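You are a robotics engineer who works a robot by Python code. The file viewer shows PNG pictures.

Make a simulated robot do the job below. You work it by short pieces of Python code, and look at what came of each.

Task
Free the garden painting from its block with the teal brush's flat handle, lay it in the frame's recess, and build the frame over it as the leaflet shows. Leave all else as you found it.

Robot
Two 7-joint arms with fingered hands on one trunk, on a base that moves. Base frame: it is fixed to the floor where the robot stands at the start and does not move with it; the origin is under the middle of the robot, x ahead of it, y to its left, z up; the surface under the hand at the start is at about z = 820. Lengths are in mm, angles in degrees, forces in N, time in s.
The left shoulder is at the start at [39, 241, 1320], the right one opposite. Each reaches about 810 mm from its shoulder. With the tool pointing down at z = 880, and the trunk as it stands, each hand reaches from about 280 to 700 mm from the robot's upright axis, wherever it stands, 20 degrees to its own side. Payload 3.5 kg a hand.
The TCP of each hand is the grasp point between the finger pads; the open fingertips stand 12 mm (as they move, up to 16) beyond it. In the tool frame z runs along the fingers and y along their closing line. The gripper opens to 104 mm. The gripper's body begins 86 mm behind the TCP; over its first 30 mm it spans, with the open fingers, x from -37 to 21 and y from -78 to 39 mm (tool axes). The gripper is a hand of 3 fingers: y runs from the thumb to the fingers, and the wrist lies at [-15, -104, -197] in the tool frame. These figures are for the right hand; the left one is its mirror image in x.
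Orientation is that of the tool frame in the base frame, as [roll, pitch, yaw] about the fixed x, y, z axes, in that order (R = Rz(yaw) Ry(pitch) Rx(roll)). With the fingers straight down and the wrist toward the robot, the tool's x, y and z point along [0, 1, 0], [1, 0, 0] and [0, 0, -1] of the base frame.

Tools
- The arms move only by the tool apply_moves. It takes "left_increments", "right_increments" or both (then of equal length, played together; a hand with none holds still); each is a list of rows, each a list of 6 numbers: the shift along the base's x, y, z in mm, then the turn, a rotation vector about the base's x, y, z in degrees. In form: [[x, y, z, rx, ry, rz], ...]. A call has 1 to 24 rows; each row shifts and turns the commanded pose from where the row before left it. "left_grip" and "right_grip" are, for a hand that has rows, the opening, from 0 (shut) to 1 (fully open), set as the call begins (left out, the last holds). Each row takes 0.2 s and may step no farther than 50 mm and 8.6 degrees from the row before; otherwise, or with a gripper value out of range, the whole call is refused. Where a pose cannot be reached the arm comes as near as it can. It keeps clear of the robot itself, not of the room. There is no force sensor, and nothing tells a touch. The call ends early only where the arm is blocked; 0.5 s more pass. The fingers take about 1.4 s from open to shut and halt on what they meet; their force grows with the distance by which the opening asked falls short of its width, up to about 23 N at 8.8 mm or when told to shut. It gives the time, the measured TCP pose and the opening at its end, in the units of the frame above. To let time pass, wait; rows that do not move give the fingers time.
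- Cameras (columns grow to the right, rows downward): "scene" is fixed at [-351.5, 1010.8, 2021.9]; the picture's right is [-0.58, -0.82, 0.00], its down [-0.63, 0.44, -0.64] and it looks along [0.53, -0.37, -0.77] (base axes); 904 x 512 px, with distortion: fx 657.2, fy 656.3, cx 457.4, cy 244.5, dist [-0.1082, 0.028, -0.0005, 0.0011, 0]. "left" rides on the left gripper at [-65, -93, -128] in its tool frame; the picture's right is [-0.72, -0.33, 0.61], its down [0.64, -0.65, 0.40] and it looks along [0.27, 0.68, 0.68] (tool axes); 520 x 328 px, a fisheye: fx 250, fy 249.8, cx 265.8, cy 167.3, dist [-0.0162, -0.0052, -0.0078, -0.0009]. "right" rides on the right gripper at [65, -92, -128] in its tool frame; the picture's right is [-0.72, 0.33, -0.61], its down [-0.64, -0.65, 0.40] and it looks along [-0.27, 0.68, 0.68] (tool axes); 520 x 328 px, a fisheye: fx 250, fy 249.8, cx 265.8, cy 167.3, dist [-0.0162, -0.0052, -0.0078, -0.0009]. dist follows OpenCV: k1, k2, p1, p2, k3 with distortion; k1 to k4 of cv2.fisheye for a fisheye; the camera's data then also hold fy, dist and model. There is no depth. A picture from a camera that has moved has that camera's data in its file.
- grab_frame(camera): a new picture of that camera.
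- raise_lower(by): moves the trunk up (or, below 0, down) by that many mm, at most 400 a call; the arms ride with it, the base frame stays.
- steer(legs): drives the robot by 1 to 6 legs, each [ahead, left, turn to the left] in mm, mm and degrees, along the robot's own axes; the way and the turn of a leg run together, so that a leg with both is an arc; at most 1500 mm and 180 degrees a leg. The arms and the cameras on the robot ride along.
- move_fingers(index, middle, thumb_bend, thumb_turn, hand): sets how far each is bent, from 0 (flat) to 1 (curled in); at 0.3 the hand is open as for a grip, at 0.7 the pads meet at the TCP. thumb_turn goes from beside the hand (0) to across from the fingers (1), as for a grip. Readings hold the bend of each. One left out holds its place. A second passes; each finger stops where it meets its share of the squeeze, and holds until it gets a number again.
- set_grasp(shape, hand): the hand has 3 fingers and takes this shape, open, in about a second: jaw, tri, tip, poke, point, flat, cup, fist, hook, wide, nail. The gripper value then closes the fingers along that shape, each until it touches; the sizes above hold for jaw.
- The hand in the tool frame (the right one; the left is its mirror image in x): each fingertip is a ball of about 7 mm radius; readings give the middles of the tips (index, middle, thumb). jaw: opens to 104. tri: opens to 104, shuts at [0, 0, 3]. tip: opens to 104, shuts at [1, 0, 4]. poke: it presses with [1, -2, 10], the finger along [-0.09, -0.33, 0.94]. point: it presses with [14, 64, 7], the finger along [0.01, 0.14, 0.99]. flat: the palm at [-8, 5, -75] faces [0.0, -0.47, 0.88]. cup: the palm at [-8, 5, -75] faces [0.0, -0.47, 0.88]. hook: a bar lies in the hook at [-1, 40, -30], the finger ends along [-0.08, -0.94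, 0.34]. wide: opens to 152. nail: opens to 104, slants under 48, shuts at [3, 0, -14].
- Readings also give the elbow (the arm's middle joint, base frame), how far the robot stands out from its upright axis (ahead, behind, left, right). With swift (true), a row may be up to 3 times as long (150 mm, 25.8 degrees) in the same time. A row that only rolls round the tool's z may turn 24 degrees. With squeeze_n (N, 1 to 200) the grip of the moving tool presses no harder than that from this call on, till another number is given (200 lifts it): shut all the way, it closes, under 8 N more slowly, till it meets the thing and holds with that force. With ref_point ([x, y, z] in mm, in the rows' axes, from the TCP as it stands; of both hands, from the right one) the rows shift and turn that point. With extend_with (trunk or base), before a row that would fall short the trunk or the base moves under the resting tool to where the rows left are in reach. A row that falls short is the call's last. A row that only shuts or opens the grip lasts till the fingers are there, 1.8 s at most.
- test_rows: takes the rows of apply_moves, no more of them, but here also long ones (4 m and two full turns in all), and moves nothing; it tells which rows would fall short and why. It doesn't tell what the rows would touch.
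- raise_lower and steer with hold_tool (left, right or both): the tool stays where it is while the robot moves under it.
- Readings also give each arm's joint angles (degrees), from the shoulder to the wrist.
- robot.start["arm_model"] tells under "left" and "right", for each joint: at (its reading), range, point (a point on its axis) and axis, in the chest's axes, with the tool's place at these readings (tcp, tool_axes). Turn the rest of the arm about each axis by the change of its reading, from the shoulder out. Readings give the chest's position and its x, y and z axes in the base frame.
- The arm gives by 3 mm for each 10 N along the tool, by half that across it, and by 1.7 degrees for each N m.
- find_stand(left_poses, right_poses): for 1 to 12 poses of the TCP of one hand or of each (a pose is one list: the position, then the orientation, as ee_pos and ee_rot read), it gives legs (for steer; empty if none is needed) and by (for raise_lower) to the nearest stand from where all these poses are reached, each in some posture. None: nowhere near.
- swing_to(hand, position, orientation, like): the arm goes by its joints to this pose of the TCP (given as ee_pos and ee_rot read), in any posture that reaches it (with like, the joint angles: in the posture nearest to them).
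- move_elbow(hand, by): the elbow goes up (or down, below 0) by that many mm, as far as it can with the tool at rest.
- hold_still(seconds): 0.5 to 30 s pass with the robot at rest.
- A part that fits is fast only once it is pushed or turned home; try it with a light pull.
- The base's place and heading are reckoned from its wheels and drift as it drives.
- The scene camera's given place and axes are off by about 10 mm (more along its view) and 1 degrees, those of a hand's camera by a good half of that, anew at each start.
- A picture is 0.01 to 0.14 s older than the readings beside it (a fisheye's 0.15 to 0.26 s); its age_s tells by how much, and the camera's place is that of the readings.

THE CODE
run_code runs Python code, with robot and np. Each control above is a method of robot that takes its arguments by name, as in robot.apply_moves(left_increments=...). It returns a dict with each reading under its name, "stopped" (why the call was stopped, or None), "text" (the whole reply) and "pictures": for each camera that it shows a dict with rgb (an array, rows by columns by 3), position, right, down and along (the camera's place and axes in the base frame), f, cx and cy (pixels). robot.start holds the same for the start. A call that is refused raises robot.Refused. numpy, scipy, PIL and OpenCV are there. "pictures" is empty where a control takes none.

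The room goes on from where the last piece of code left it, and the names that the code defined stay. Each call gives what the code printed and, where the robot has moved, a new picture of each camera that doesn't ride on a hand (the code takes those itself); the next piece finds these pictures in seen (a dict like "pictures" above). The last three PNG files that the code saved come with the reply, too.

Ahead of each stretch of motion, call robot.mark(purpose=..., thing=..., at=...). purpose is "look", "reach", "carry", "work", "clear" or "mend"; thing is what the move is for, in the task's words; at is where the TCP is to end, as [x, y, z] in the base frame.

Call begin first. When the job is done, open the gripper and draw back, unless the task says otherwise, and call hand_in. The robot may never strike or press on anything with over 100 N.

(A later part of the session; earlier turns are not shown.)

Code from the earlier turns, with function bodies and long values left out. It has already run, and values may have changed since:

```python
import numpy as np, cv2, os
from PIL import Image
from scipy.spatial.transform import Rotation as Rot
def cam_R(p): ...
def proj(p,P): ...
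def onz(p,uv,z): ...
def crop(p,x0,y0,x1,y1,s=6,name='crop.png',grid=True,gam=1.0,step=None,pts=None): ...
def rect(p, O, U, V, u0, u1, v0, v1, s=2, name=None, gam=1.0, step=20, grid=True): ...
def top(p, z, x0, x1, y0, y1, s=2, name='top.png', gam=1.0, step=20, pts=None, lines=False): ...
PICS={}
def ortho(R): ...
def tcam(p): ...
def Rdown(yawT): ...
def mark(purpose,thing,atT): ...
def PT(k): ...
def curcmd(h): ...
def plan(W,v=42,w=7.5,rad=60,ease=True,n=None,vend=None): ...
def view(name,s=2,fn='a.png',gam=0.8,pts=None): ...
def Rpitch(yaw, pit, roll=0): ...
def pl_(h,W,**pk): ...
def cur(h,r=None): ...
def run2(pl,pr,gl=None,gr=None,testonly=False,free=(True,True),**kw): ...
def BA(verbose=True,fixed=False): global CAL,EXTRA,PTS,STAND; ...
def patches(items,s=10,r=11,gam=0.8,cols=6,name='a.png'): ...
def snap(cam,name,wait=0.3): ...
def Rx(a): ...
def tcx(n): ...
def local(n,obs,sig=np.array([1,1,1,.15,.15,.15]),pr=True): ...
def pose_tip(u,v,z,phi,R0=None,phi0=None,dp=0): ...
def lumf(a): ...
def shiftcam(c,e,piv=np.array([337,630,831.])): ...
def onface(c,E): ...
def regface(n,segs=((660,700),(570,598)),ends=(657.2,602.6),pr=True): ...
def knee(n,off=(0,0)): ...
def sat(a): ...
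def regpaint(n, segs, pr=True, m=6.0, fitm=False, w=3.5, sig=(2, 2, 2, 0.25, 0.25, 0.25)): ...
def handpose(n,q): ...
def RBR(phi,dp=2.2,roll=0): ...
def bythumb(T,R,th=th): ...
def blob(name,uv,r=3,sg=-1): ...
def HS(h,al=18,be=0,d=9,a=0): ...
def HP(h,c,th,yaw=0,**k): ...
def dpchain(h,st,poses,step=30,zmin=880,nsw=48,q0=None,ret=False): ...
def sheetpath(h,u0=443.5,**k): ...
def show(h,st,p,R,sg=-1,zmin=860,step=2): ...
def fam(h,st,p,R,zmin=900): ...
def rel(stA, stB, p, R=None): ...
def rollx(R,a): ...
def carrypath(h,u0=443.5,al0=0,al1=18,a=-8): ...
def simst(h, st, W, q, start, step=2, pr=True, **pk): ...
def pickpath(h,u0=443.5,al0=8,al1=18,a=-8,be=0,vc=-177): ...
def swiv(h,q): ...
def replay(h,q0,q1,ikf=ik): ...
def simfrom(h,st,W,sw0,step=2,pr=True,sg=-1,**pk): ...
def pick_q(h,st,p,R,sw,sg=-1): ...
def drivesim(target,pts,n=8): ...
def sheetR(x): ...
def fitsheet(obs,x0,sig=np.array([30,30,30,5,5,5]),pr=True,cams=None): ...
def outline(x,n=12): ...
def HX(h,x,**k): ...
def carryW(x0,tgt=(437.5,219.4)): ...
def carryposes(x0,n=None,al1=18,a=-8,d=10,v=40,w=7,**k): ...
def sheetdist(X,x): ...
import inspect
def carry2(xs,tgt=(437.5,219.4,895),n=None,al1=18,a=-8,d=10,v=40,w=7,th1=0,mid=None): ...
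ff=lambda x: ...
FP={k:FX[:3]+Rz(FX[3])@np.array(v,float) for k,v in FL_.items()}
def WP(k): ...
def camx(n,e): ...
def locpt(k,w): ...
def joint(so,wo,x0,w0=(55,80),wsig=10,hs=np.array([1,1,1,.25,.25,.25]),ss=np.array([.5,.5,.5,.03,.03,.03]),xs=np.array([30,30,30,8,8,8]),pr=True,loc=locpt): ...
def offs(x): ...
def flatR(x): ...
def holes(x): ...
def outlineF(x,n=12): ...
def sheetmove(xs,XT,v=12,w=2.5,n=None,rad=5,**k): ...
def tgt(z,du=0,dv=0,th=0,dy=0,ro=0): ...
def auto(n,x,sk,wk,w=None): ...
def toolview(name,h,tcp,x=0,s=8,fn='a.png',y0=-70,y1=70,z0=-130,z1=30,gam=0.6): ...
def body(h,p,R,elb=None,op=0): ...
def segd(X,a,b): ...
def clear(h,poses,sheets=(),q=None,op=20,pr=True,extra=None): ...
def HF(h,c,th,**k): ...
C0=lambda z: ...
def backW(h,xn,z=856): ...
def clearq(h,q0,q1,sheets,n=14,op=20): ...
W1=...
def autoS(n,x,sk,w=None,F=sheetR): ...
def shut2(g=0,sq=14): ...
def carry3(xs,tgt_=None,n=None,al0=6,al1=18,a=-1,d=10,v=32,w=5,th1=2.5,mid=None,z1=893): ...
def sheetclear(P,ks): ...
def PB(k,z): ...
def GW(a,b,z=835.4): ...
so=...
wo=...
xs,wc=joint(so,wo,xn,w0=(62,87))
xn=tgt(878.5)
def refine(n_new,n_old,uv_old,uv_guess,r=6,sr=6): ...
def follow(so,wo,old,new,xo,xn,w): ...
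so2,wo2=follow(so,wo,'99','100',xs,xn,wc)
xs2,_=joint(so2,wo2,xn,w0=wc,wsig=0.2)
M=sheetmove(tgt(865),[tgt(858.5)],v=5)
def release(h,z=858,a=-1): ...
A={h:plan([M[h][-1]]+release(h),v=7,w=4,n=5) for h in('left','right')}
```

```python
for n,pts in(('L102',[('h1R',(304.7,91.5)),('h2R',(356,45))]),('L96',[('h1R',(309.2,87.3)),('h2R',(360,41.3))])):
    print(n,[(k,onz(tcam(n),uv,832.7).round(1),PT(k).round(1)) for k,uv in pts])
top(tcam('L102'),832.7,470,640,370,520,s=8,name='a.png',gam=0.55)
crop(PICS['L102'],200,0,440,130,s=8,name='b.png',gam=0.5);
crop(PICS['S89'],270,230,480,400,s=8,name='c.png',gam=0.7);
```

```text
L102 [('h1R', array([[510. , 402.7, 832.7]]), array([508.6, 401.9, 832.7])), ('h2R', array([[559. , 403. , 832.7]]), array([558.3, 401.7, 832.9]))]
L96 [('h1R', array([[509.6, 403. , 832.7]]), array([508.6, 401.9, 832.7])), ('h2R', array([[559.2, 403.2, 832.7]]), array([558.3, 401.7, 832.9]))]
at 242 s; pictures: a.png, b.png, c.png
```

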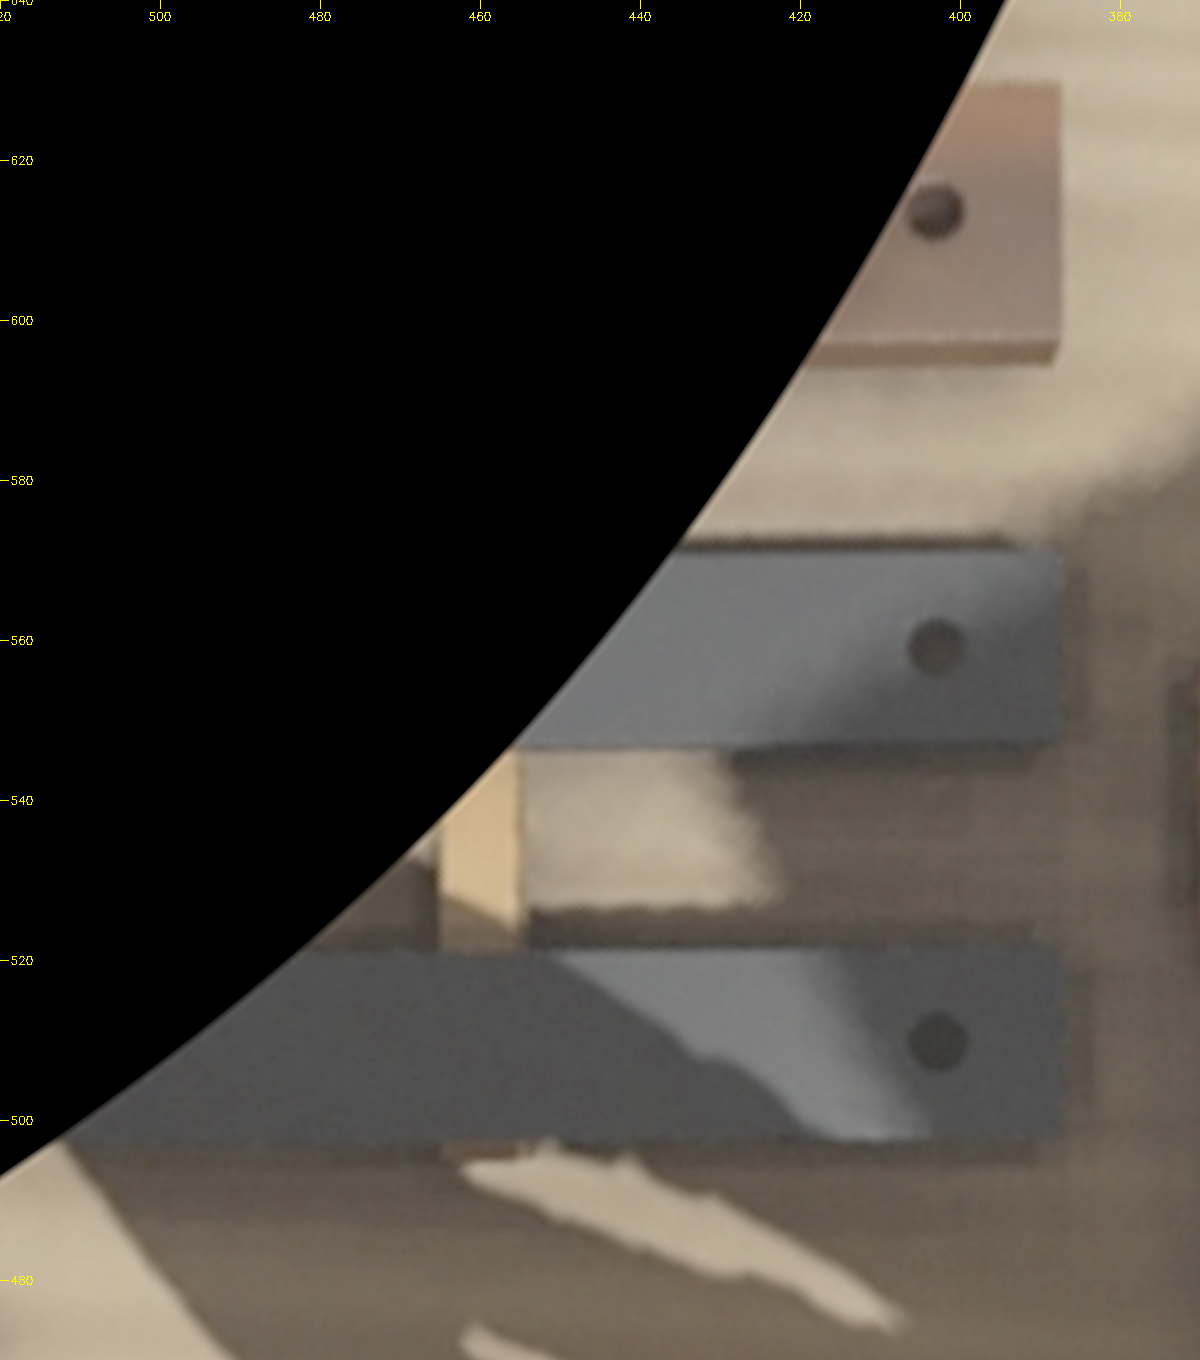

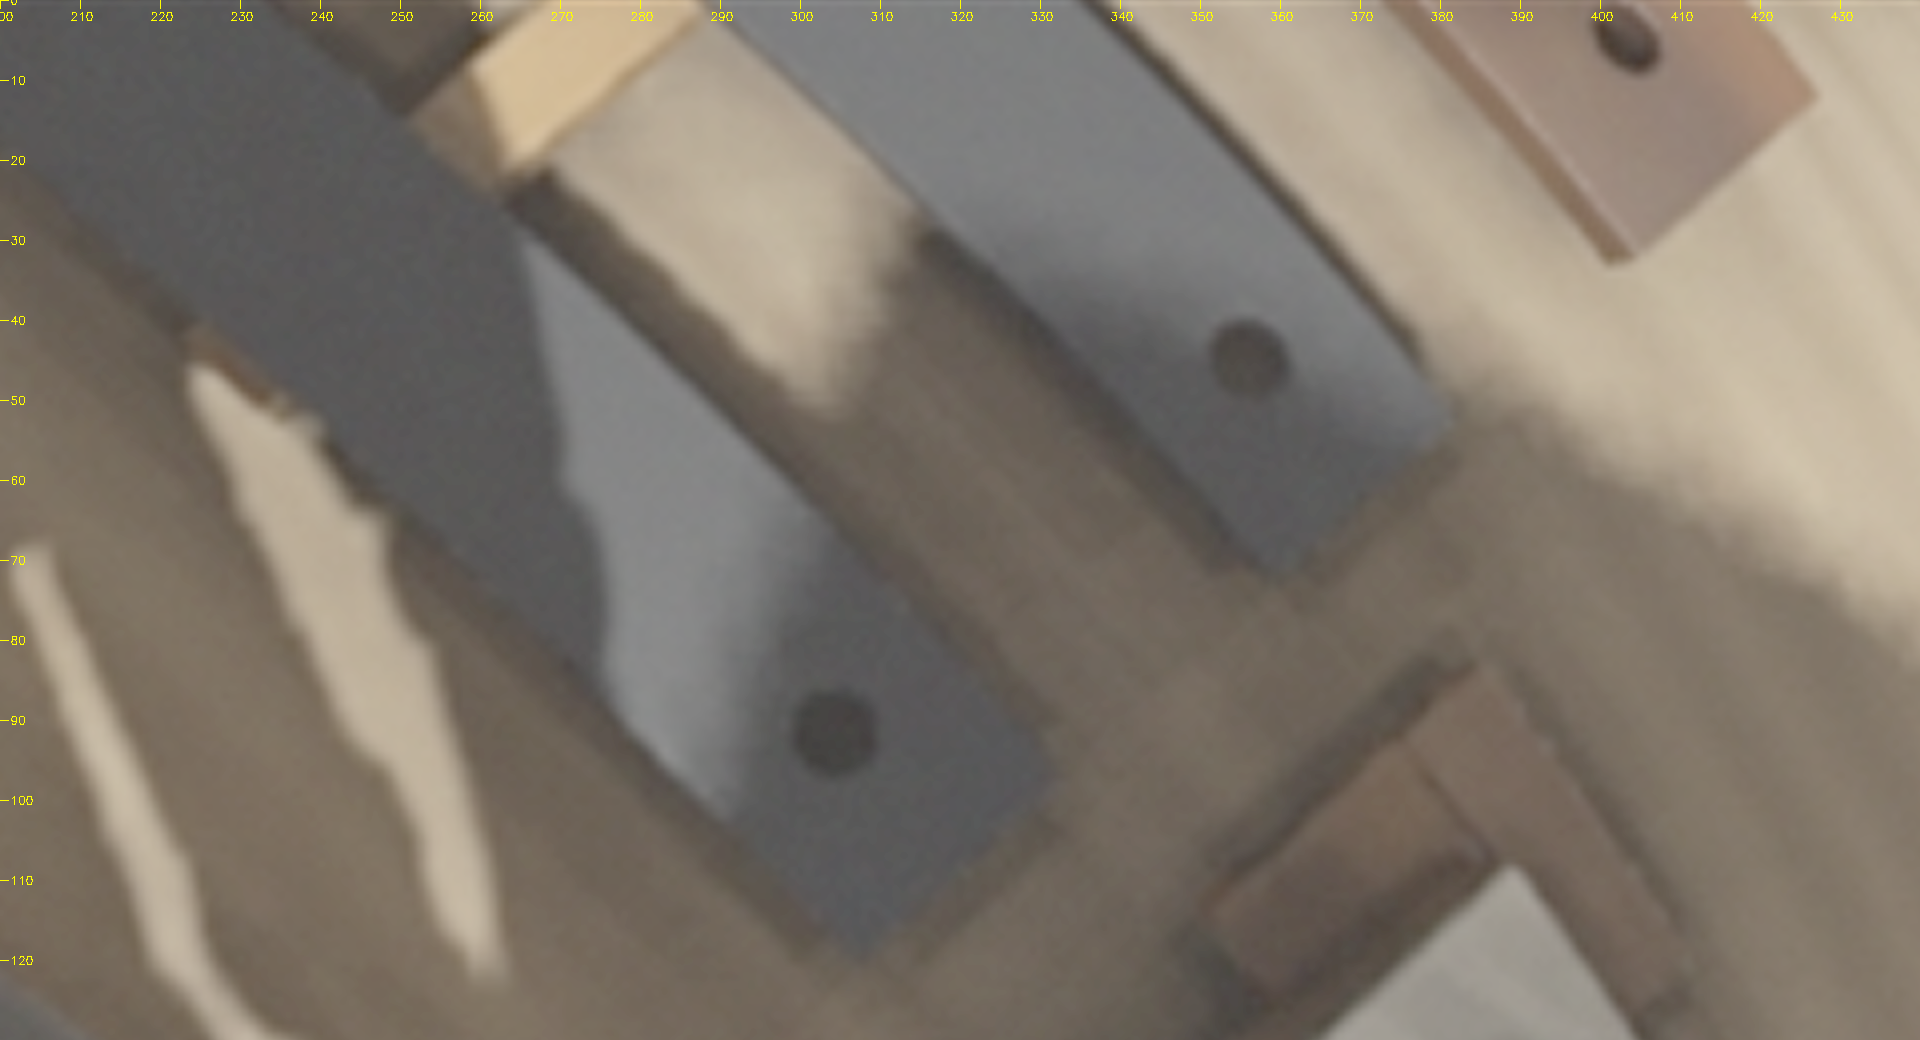

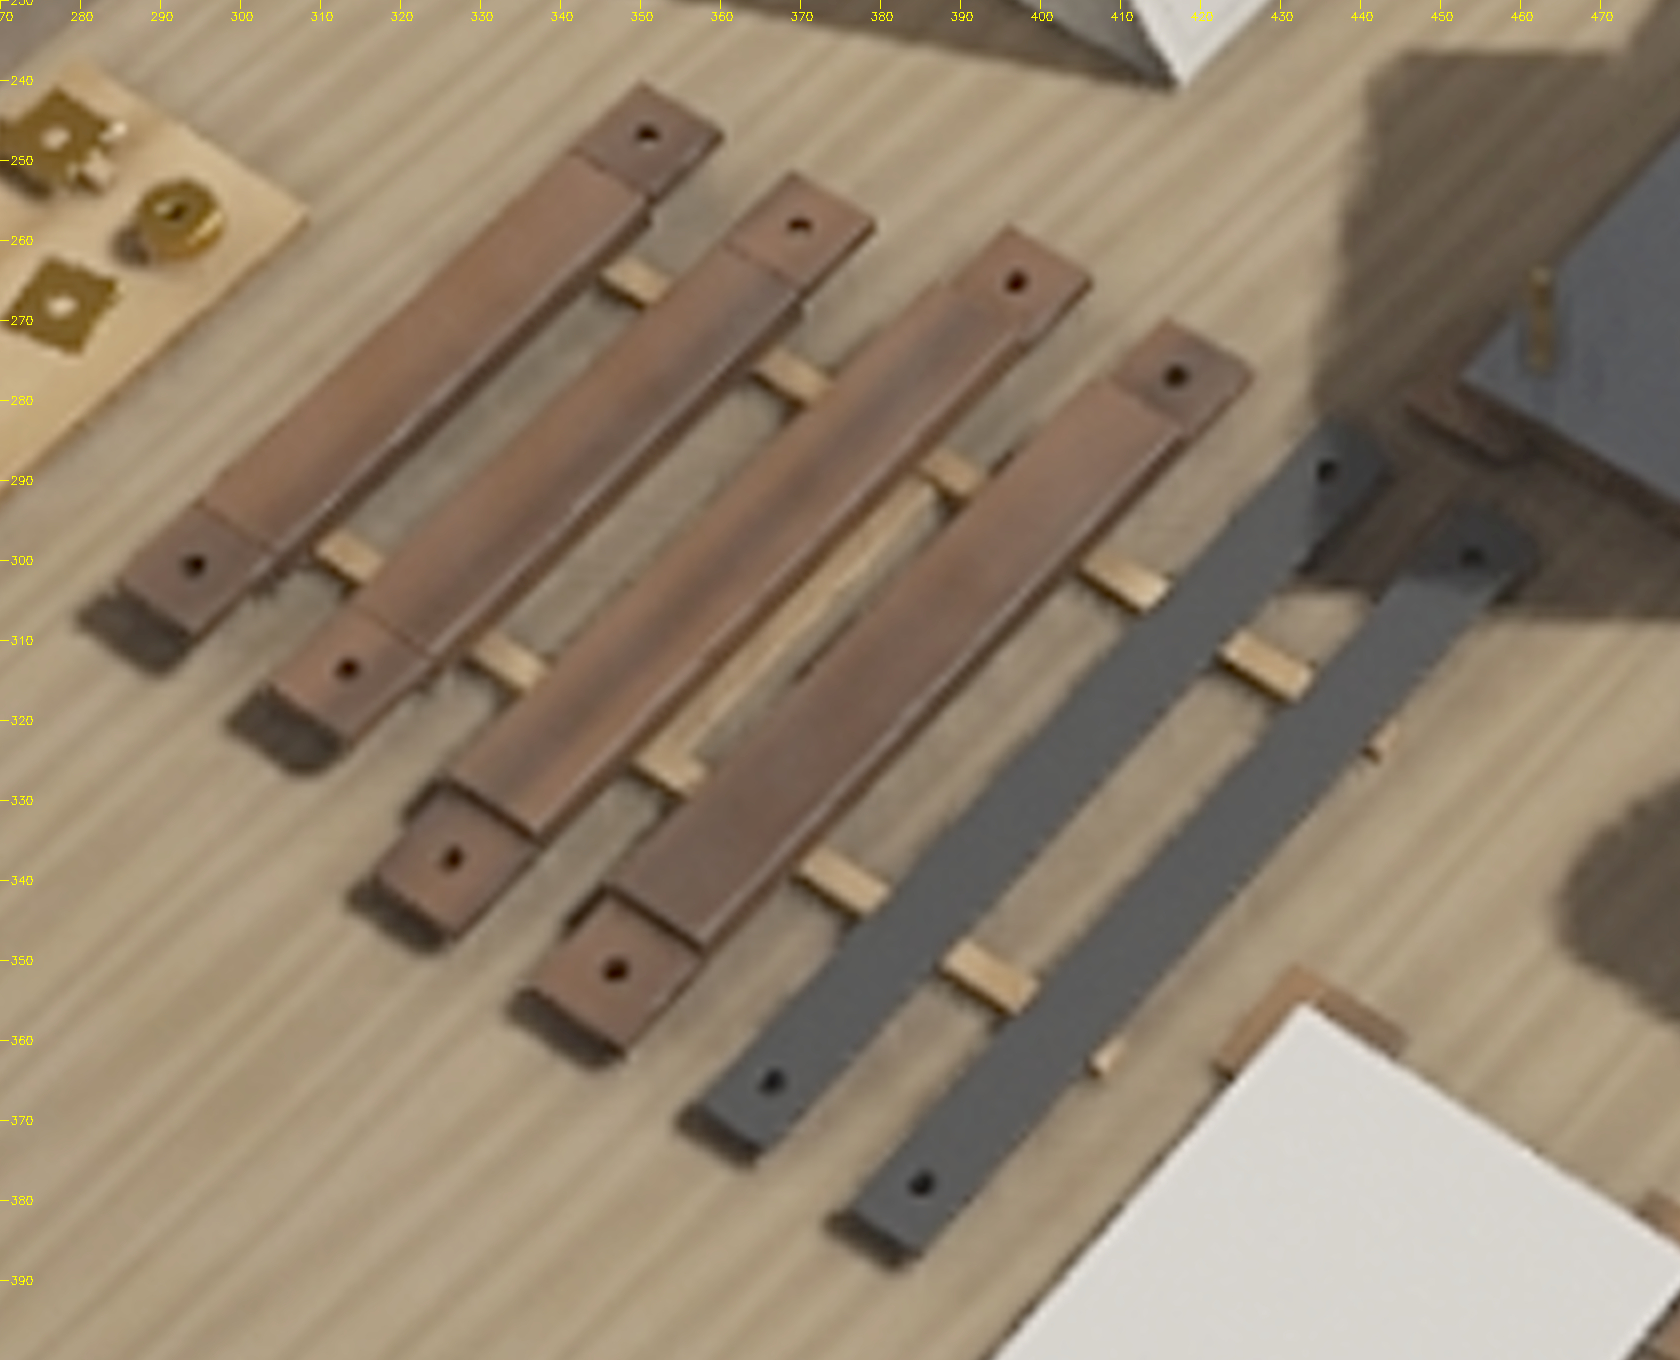

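```python
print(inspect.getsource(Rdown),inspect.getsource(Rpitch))
def barpose(a,b):
    A,B=PT(a),PT(b); c=(A+B)/2; return c,np.degrees(np.arctan2(-(A-B)[0],(A-B)[1]))
for k in('h1','h2','h3','h4'): print(k,barpose(k+'L',k+'R'))
c1,y1=barpose('h1L','h1R'); c2,y2=barpose('h2L','h2R')
p0,R0=curcmd('left')
W=[(p0+[0,8,45],R0),(np.array([500,510,915]),Rdown(y1)),(np.array([c1[0],c1[1],875]),Rdown(y1))]
P=pl_('left',W,rad=40); S=clear('left',P)
P2=plan([P[-1],([c1[0],c1[1],834.5],Rdown(y1)),([c1[0],c1[1],900],Rdown(y1)),([343.5,219.5,900],Rdown(0)),([343.5,219.5,850],Rdown(0)),([343.5,219.5,900],Rdown(0)),([c2[0],c2[1],900],Rdown(y1)),([c2[0],c2[1],834.5],Rdown(y1)),([c2[0],c2[1],900],Rdown(y1)),([531.5,219.5,900],Rdown(0)),([531.5,219.5,850],Rdown(0))],v=60,rad=5)
S=clear('left',P2,q=S[-1][0])
```

```text
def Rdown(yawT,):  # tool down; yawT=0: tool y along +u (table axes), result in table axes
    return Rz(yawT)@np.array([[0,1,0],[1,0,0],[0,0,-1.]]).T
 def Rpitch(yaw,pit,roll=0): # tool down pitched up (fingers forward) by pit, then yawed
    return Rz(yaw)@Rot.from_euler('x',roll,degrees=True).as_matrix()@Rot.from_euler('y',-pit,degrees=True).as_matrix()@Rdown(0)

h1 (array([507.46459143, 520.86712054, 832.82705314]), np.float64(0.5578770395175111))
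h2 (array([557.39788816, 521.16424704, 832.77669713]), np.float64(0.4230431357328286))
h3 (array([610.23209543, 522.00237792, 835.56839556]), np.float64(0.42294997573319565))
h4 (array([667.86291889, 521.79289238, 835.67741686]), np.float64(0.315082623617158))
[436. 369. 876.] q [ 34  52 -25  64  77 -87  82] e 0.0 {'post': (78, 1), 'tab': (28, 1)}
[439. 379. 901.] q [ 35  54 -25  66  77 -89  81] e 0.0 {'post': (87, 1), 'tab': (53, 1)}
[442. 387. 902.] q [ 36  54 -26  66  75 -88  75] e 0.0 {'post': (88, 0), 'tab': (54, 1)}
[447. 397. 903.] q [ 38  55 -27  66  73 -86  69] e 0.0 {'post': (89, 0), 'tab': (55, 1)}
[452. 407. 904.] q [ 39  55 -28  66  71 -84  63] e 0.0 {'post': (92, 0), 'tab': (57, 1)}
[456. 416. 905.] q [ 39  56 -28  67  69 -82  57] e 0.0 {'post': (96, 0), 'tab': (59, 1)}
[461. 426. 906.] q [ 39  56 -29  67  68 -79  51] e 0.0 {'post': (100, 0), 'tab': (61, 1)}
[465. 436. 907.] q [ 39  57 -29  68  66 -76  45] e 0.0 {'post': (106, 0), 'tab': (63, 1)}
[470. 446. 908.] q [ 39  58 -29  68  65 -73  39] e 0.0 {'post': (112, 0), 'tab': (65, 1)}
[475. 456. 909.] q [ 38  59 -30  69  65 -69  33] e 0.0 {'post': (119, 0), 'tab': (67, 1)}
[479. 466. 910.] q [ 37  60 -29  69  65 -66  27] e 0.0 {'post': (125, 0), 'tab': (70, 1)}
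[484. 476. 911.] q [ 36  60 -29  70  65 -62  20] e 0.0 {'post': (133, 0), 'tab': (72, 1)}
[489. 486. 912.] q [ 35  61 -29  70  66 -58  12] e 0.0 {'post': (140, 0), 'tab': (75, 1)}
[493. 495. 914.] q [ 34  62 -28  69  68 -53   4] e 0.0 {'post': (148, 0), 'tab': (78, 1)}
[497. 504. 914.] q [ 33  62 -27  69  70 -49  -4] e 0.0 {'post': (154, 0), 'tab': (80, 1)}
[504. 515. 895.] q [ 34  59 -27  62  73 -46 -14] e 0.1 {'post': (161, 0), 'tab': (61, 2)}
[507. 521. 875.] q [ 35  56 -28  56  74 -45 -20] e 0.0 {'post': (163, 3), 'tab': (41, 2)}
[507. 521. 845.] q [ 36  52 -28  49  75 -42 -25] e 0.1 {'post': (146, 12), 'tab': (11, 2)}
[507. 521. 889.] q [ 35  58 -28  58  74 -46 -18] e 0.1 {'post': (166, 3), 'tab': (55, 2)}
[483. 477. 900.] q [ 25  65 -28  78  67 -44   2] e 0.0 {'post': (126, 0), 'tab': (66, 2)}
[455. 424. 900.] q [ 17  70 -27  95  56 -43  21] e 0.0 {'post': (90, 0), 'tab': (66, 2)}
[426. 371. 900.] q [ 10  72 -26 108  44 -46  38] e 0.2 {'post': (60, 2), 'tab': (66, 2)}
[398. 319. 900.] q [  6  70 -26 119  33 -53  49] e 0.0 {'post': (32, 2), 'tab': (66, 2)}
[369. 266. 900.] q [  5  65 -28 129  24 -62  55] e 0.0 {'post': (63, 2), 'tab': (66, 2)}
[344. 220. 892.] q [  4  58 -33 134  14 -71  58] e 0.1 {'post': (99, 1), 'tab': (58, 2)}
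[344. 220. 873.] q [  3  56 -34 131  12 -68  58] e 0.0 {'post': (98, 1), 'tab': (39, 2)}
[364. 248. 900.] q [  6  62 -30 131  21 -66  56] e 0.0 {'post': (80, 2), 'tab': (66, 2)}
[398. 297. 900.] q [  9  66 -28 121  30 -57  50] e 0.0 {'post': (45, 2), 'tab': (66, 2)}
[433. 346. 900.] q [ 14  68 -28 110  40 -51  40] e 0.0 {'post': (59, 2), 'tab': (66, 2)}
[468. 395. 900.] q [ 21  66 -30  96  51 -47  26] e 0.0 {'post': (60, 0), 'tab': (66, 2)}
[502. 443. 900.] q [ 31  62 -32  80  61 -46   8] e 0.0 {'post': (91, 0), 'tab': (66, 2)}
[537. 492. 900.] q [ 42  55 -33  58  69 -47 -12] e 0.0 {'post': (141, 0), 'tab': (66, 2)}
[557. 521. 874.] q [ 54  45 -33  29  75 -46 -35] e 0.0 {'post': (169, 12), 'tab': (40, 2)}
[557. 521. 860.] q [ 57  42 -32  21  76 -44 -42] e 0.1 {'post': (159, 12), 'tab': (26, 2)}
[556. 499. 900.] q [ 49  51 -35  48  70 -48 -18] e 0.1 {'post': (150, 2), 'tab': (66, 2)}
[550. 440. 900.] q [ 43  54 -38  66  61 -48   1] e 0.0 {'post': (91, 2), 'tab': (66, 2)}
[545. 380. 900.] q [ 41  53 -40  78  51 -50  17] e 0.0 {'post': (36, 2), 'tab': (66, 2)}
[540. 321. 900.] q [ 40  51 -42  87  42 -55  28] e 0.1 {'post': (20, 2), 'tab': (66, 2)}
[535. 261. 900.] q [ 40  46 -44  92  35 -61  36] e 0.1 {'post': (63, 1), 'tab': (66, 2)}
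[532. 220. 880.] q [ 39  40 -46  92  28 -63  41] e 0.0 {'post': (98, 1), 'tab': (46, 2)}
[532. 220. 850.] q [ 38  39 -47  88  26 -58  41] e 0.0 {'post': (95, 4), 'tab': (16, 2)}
at 242 s; pictures: none, as the robot has not moved
```

```python
W=[(p0+[0,8,40],R0),(np.array([490,495,910]),Rdown(y1+8)@Rx(0)),(np.array([c1[0],c1[1],870]),Rdown(y1))]
BL_=pl_('left',W,rad=40,w=8)
BR_=pl_('right',W1,v=30,w=6,rad=40); print(len(BL_),len(BR_))
S=clear('right',BR_,'q'); S=clear('left',BL_,pr=False); print(S[-1][0].round(0))
mark('reach','first black spacer',[c1[0],c1[1],834.5])
r=run2(BL_,BR_,gl=0.30,gr=0.17)
snap('scene','S103'); snap('left','L103'); snap('right','R103')
view('L103',3,'b.png',pts=np.array([PT(k) for k in('h1L','h1R','h2L','h2R','h3L','h3R','h4L','h4R','h5R','h6R')])); view('R103',3,'c.png');
```

```text
16 9
[432.  72. 870.] q [ 46   0 -60  73  46 -78 145] e 0.0 {'q': (35, 12), 'post': (75, 1), 'tab': (21, 1)}
[423.  68. 897.] q [ 46   3 -60  82  44 -81 149] e 0.0 {'q': (42, 12), 'post': (70, 1), 'tab': (48, 1)}
[411.  59. 918.] q [ 44   7 -60  93  42 -82 152] e 0.0 {'q': (58, 12), 'post': (69, 1), 'tab': (68, 4)}
[395.  44. 937.] q [ 41  13 -60 104  39 -80 154] e 0.0 {'q': (85, 12), 'post': (77, 1), 'tab': (84, 4)}
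[380.  26. 954.] q [ 38  18 -59 113  36 -78 155] e 0.0 {'q': (116, 12), 'post': (92, 1), 'tab': (99, 4)}
[366.   5. 968.] q [ 35  24 -58 121  35 -75 154] e 0.0 {'q': (128, 3), 'post': (114, 1), 'tab': (111, 4)}
[355. -19. 979.] q [ 32  31 -57 127  35 -71 152] e 0.0 {'q': (138, 3), 'post': (137, 1), 'tab': (121, 4)}
[344. -43. 990.] q [ 29  38 -55 132  35 -65 150] e 0.0 {'q': (149, 3), 'post': (162, 1), 'tab': (130, 4)}
[338. -55. 996.] q [ 27  42 -53 135  35 -61 149] e 0.0 {'q': (154, 3), 'post': (175, 1), 'tab': (135, 4)}
[ 36.  57. -31.  55.  76. -43. -20.]
left t 245.5 [508.4 520.6 870.2] z [-0.002 -0.003 -1.   ] y [ 1.     0.012 -0.002] w 30.9 elb [ 148.  441. 1135.] q [37, 56, -30, 54, 75, -44, -20]
right t 245.5 [338.4 -55.3 996.4] z [ 0.129  0.965 -0.226] y [ 0.483 -0.261 -0.836] w 18.1 elb [ 134. -466. 1058.] q [27, 42, -54, 135, 35, -62, 150]
   err [array([ 1.7, -0.5,  0. ]), array([ 0.3, -0.5,  0.8])]
at 245 s; pictures: scene, b.png, c.png
```

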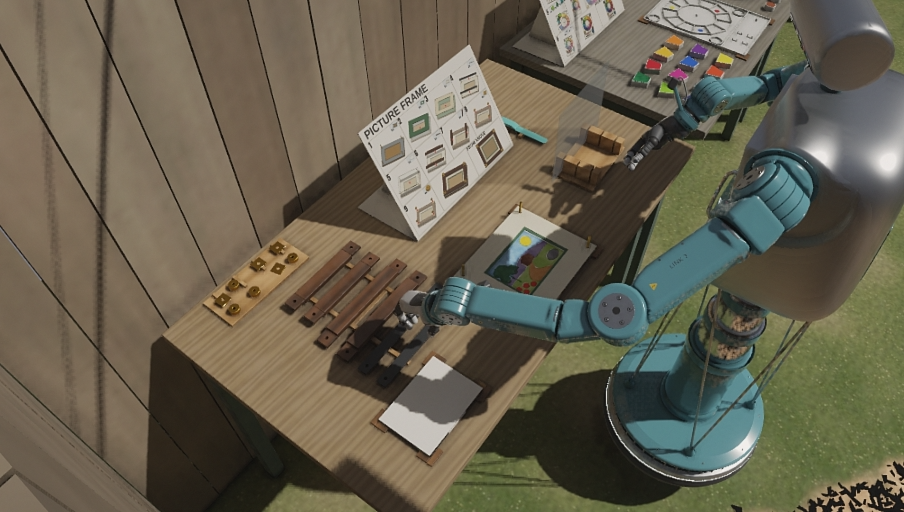

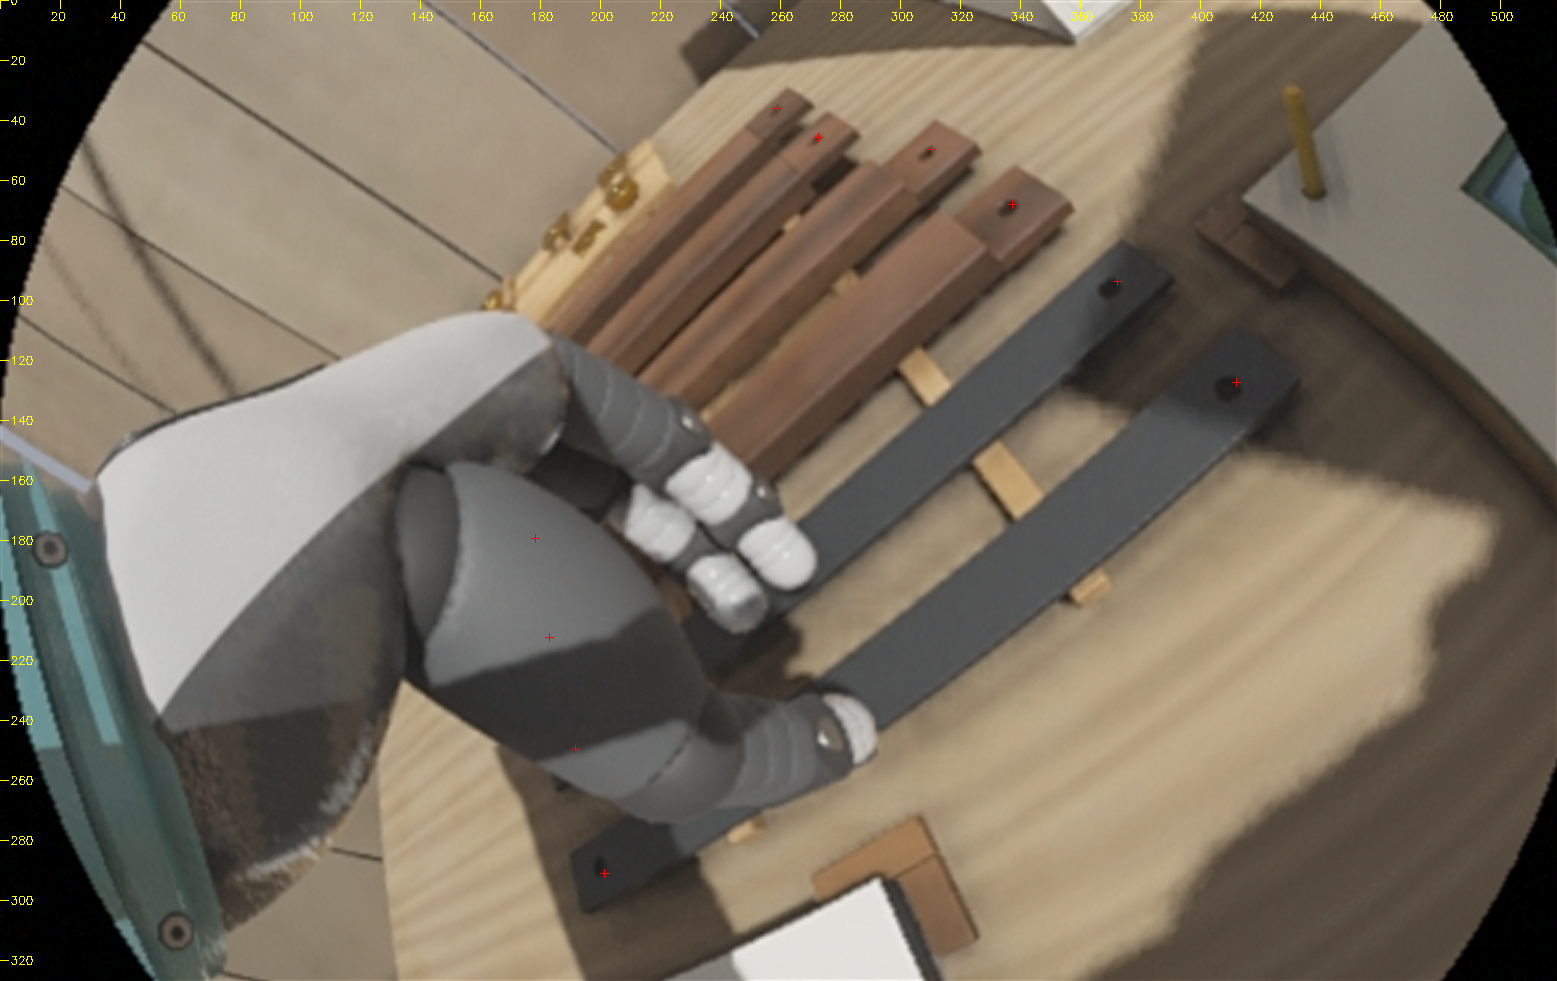

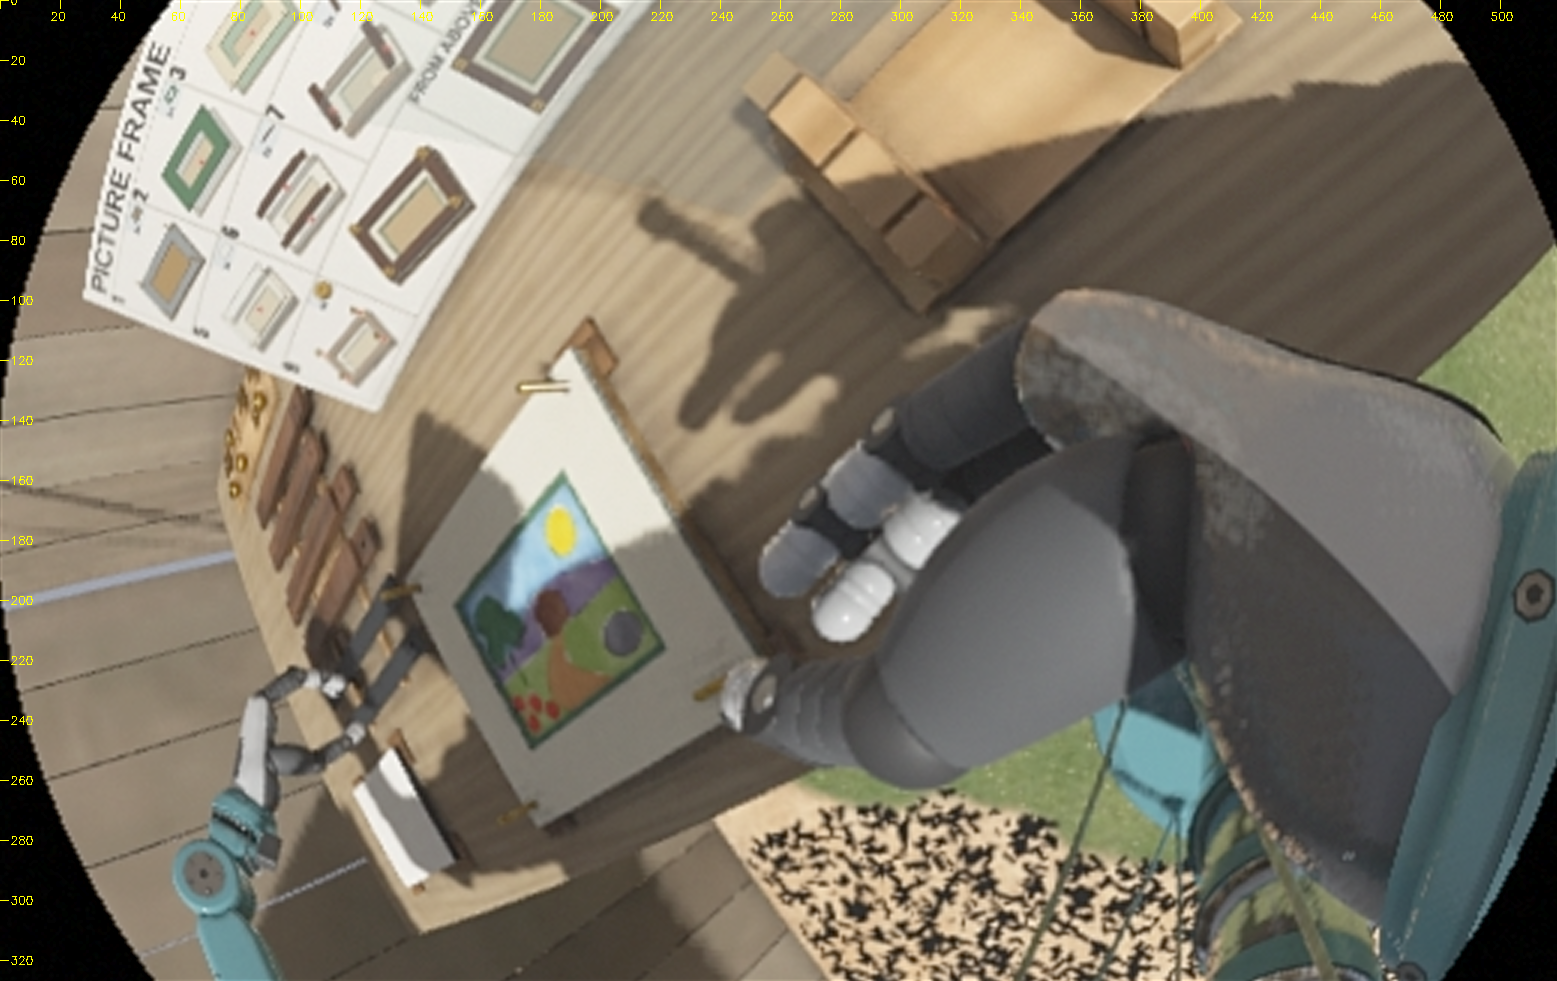

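```python
o=[('h1R',blob('L103',(409.5,129.3),r=6)),('h2R',blob('L103',(370,95.7),r=5)),('h3R',blob('L103',(336,69),r=5)),('h4R',blob('L103',(309.5,50.7),r=4)),('h1L',blob('L103',(199.7,289),r=4)),('h5R',(271.8,46.3)),(tuple(FP['pFLt']),(431,30.3)),(PB('pFLb',837.4),(437.6,64.3)),('lfBL',(358,14.5))]
patches([('L103',k if isinstance(k,str) else 'w',uv) for k,uv in o],s=14,r=10,name='a.png',cols=5,gam=0.5)
c=local('L103',o,np.array([1.5,1.5,1.5,.3,.3,.3]))
def truetcp(n):
    c0=tcam(n); c1=tcx(n); R0=ortho(cam_R(c0)); R1=ortho(cam_R(c1)); h=PICS[n]['cam']; p,R=cur(h); D=R1.T@R0
    return c1['position']+D@(p-c0['position']),D@R
p,R=truetcp('L103'); print(p.round(1),cur('left')[0].round(1),curcmd('left')[0].round(1),np.degrees(Rot.from_matrix(R@curcmd('left')[1].T).as_rotvec()).round(2))
for k,uv in o[:5]: print(k,(onz(c,uv,PT(k)[2])-PT(k)).round(1))
crop(PICS['L103'],280,60,450,220,s=9,name='b.png',gam=0.5);
```

```text
L103 extra [-0.51 -0.58 -2.43  0.08 -0.49  0.39] res 2.39
[506.7 518.8 871.4] [508.5 520.5 870.2] [507.8 520.8 870.1] [-0.71  0.34  0.21]
h1R [[-0.1 -0.1  0. ]]
h2R [[-0.4  0.5  0. ]]
h3R [[ 0.2 -0.4  0. ]]
h4R [[0.2 0.4 0. ]]
h1L [[ 0.6 -0.4  0. ]]
at 245 s; pictures: a.png, b.png
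```

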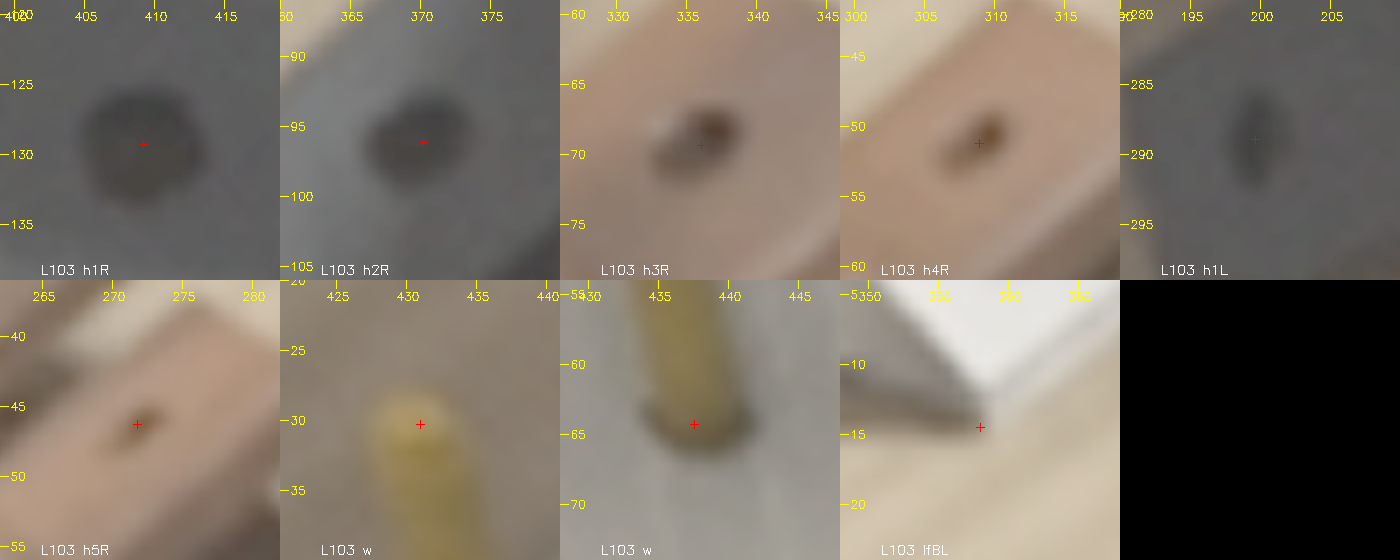

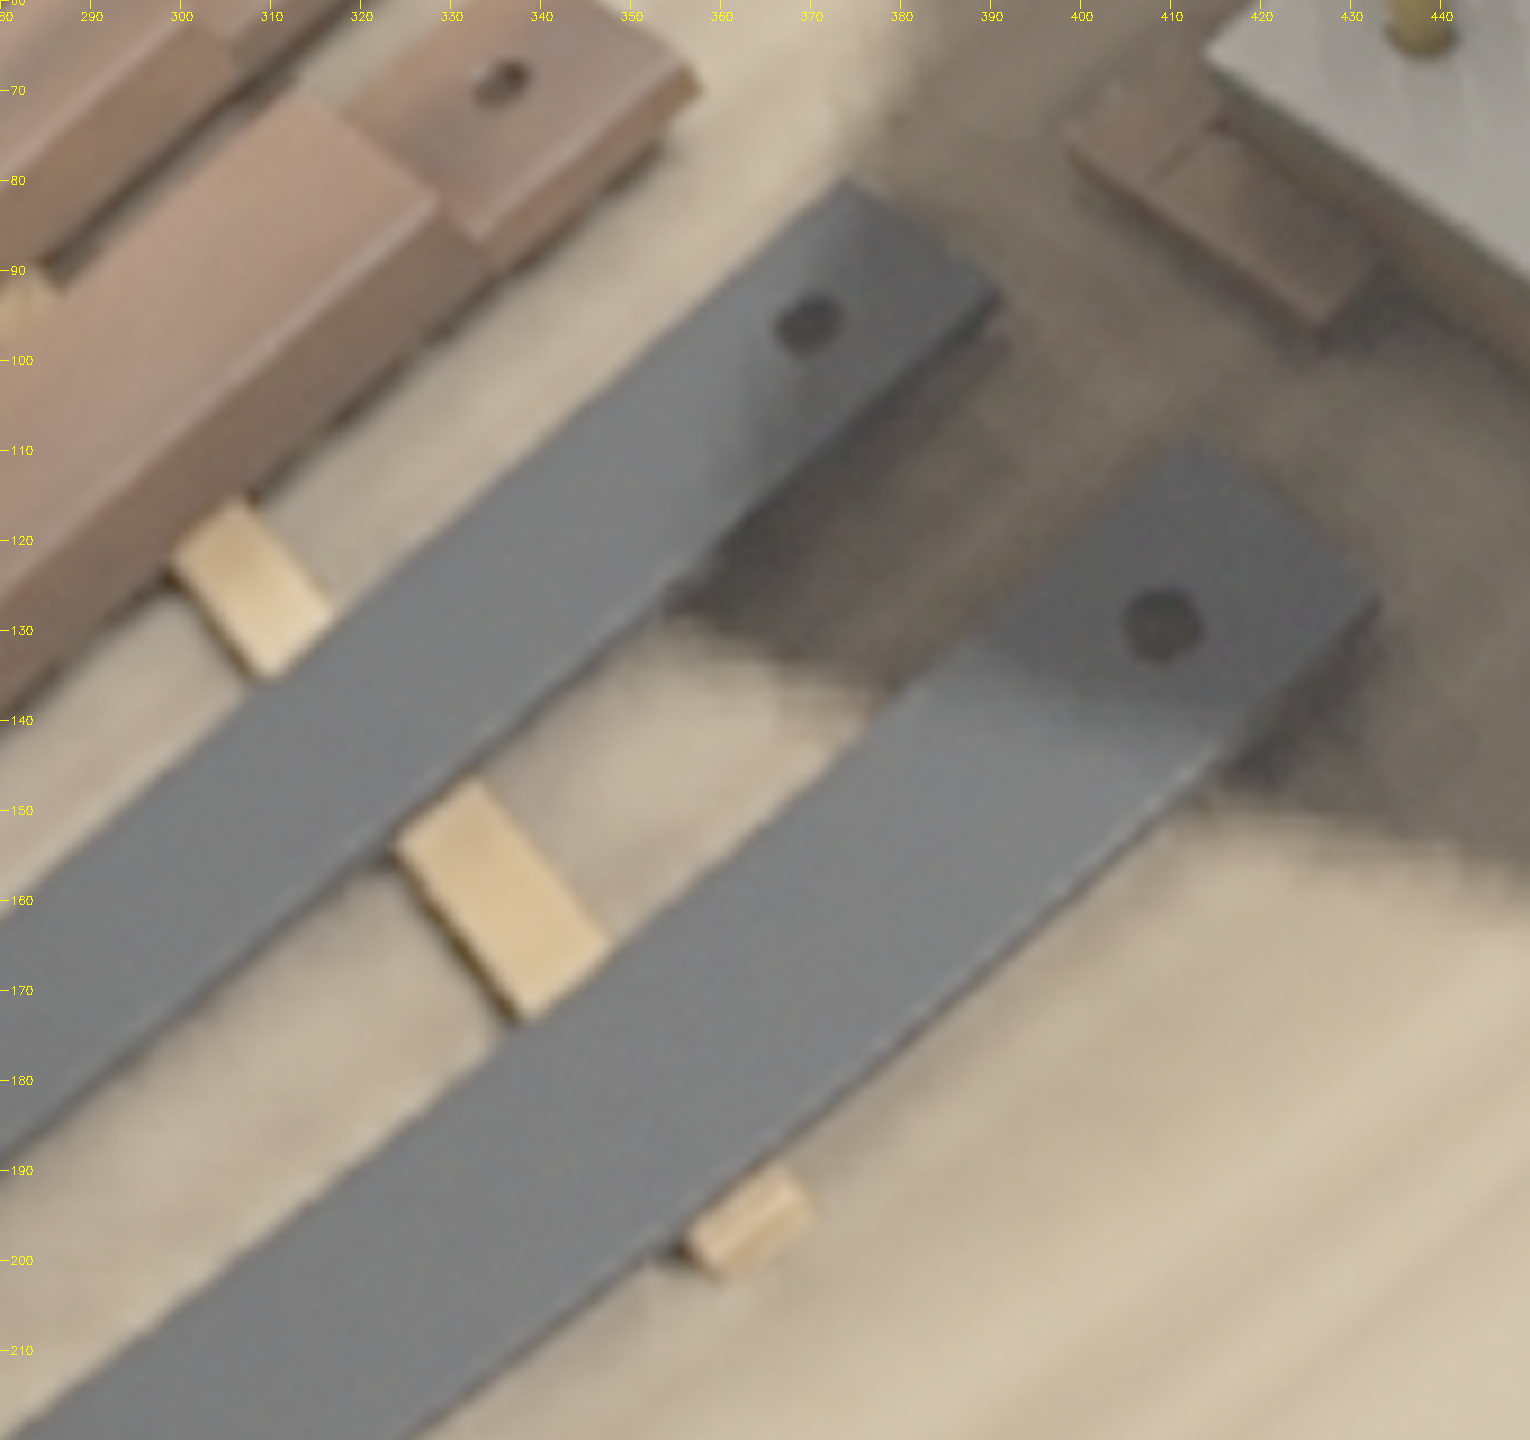

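```python
im=rect(c,[495.6,380,845],[0,1,0],[0,0,-1],0,120,0,30,14,'a.png',0.5)
im2=rect(c,[545.7,380,845],[0,1,0],[0,0,-1],0,120,0,30,14,None,0.5)
im3=rect(c,[594.4,380,850],[0,1,0],[0,0,-1],0,120,0,35,14,None,0.5)
for I,z0 in((im,845),(im2,845),(im3,850)):
    for z in range(816,z0,2): cv2.line(I,(0,int((z0-z)*14)),(25,int((z0-z)*14)),(255,255,0),1); cv2.line(I,(1200,int((z0-z)*14)),(1225,int((z0-z)*14)),(255,255,0),1); cv2.putText(I,str(z),(28,int((z0-z)*14)+4),0,0.4,(255,255,0),1)
Image.fromarray(np.vstack([im,im2,im3])).save('a.png')
```

```text
at 245 s; pictures: a.png
```

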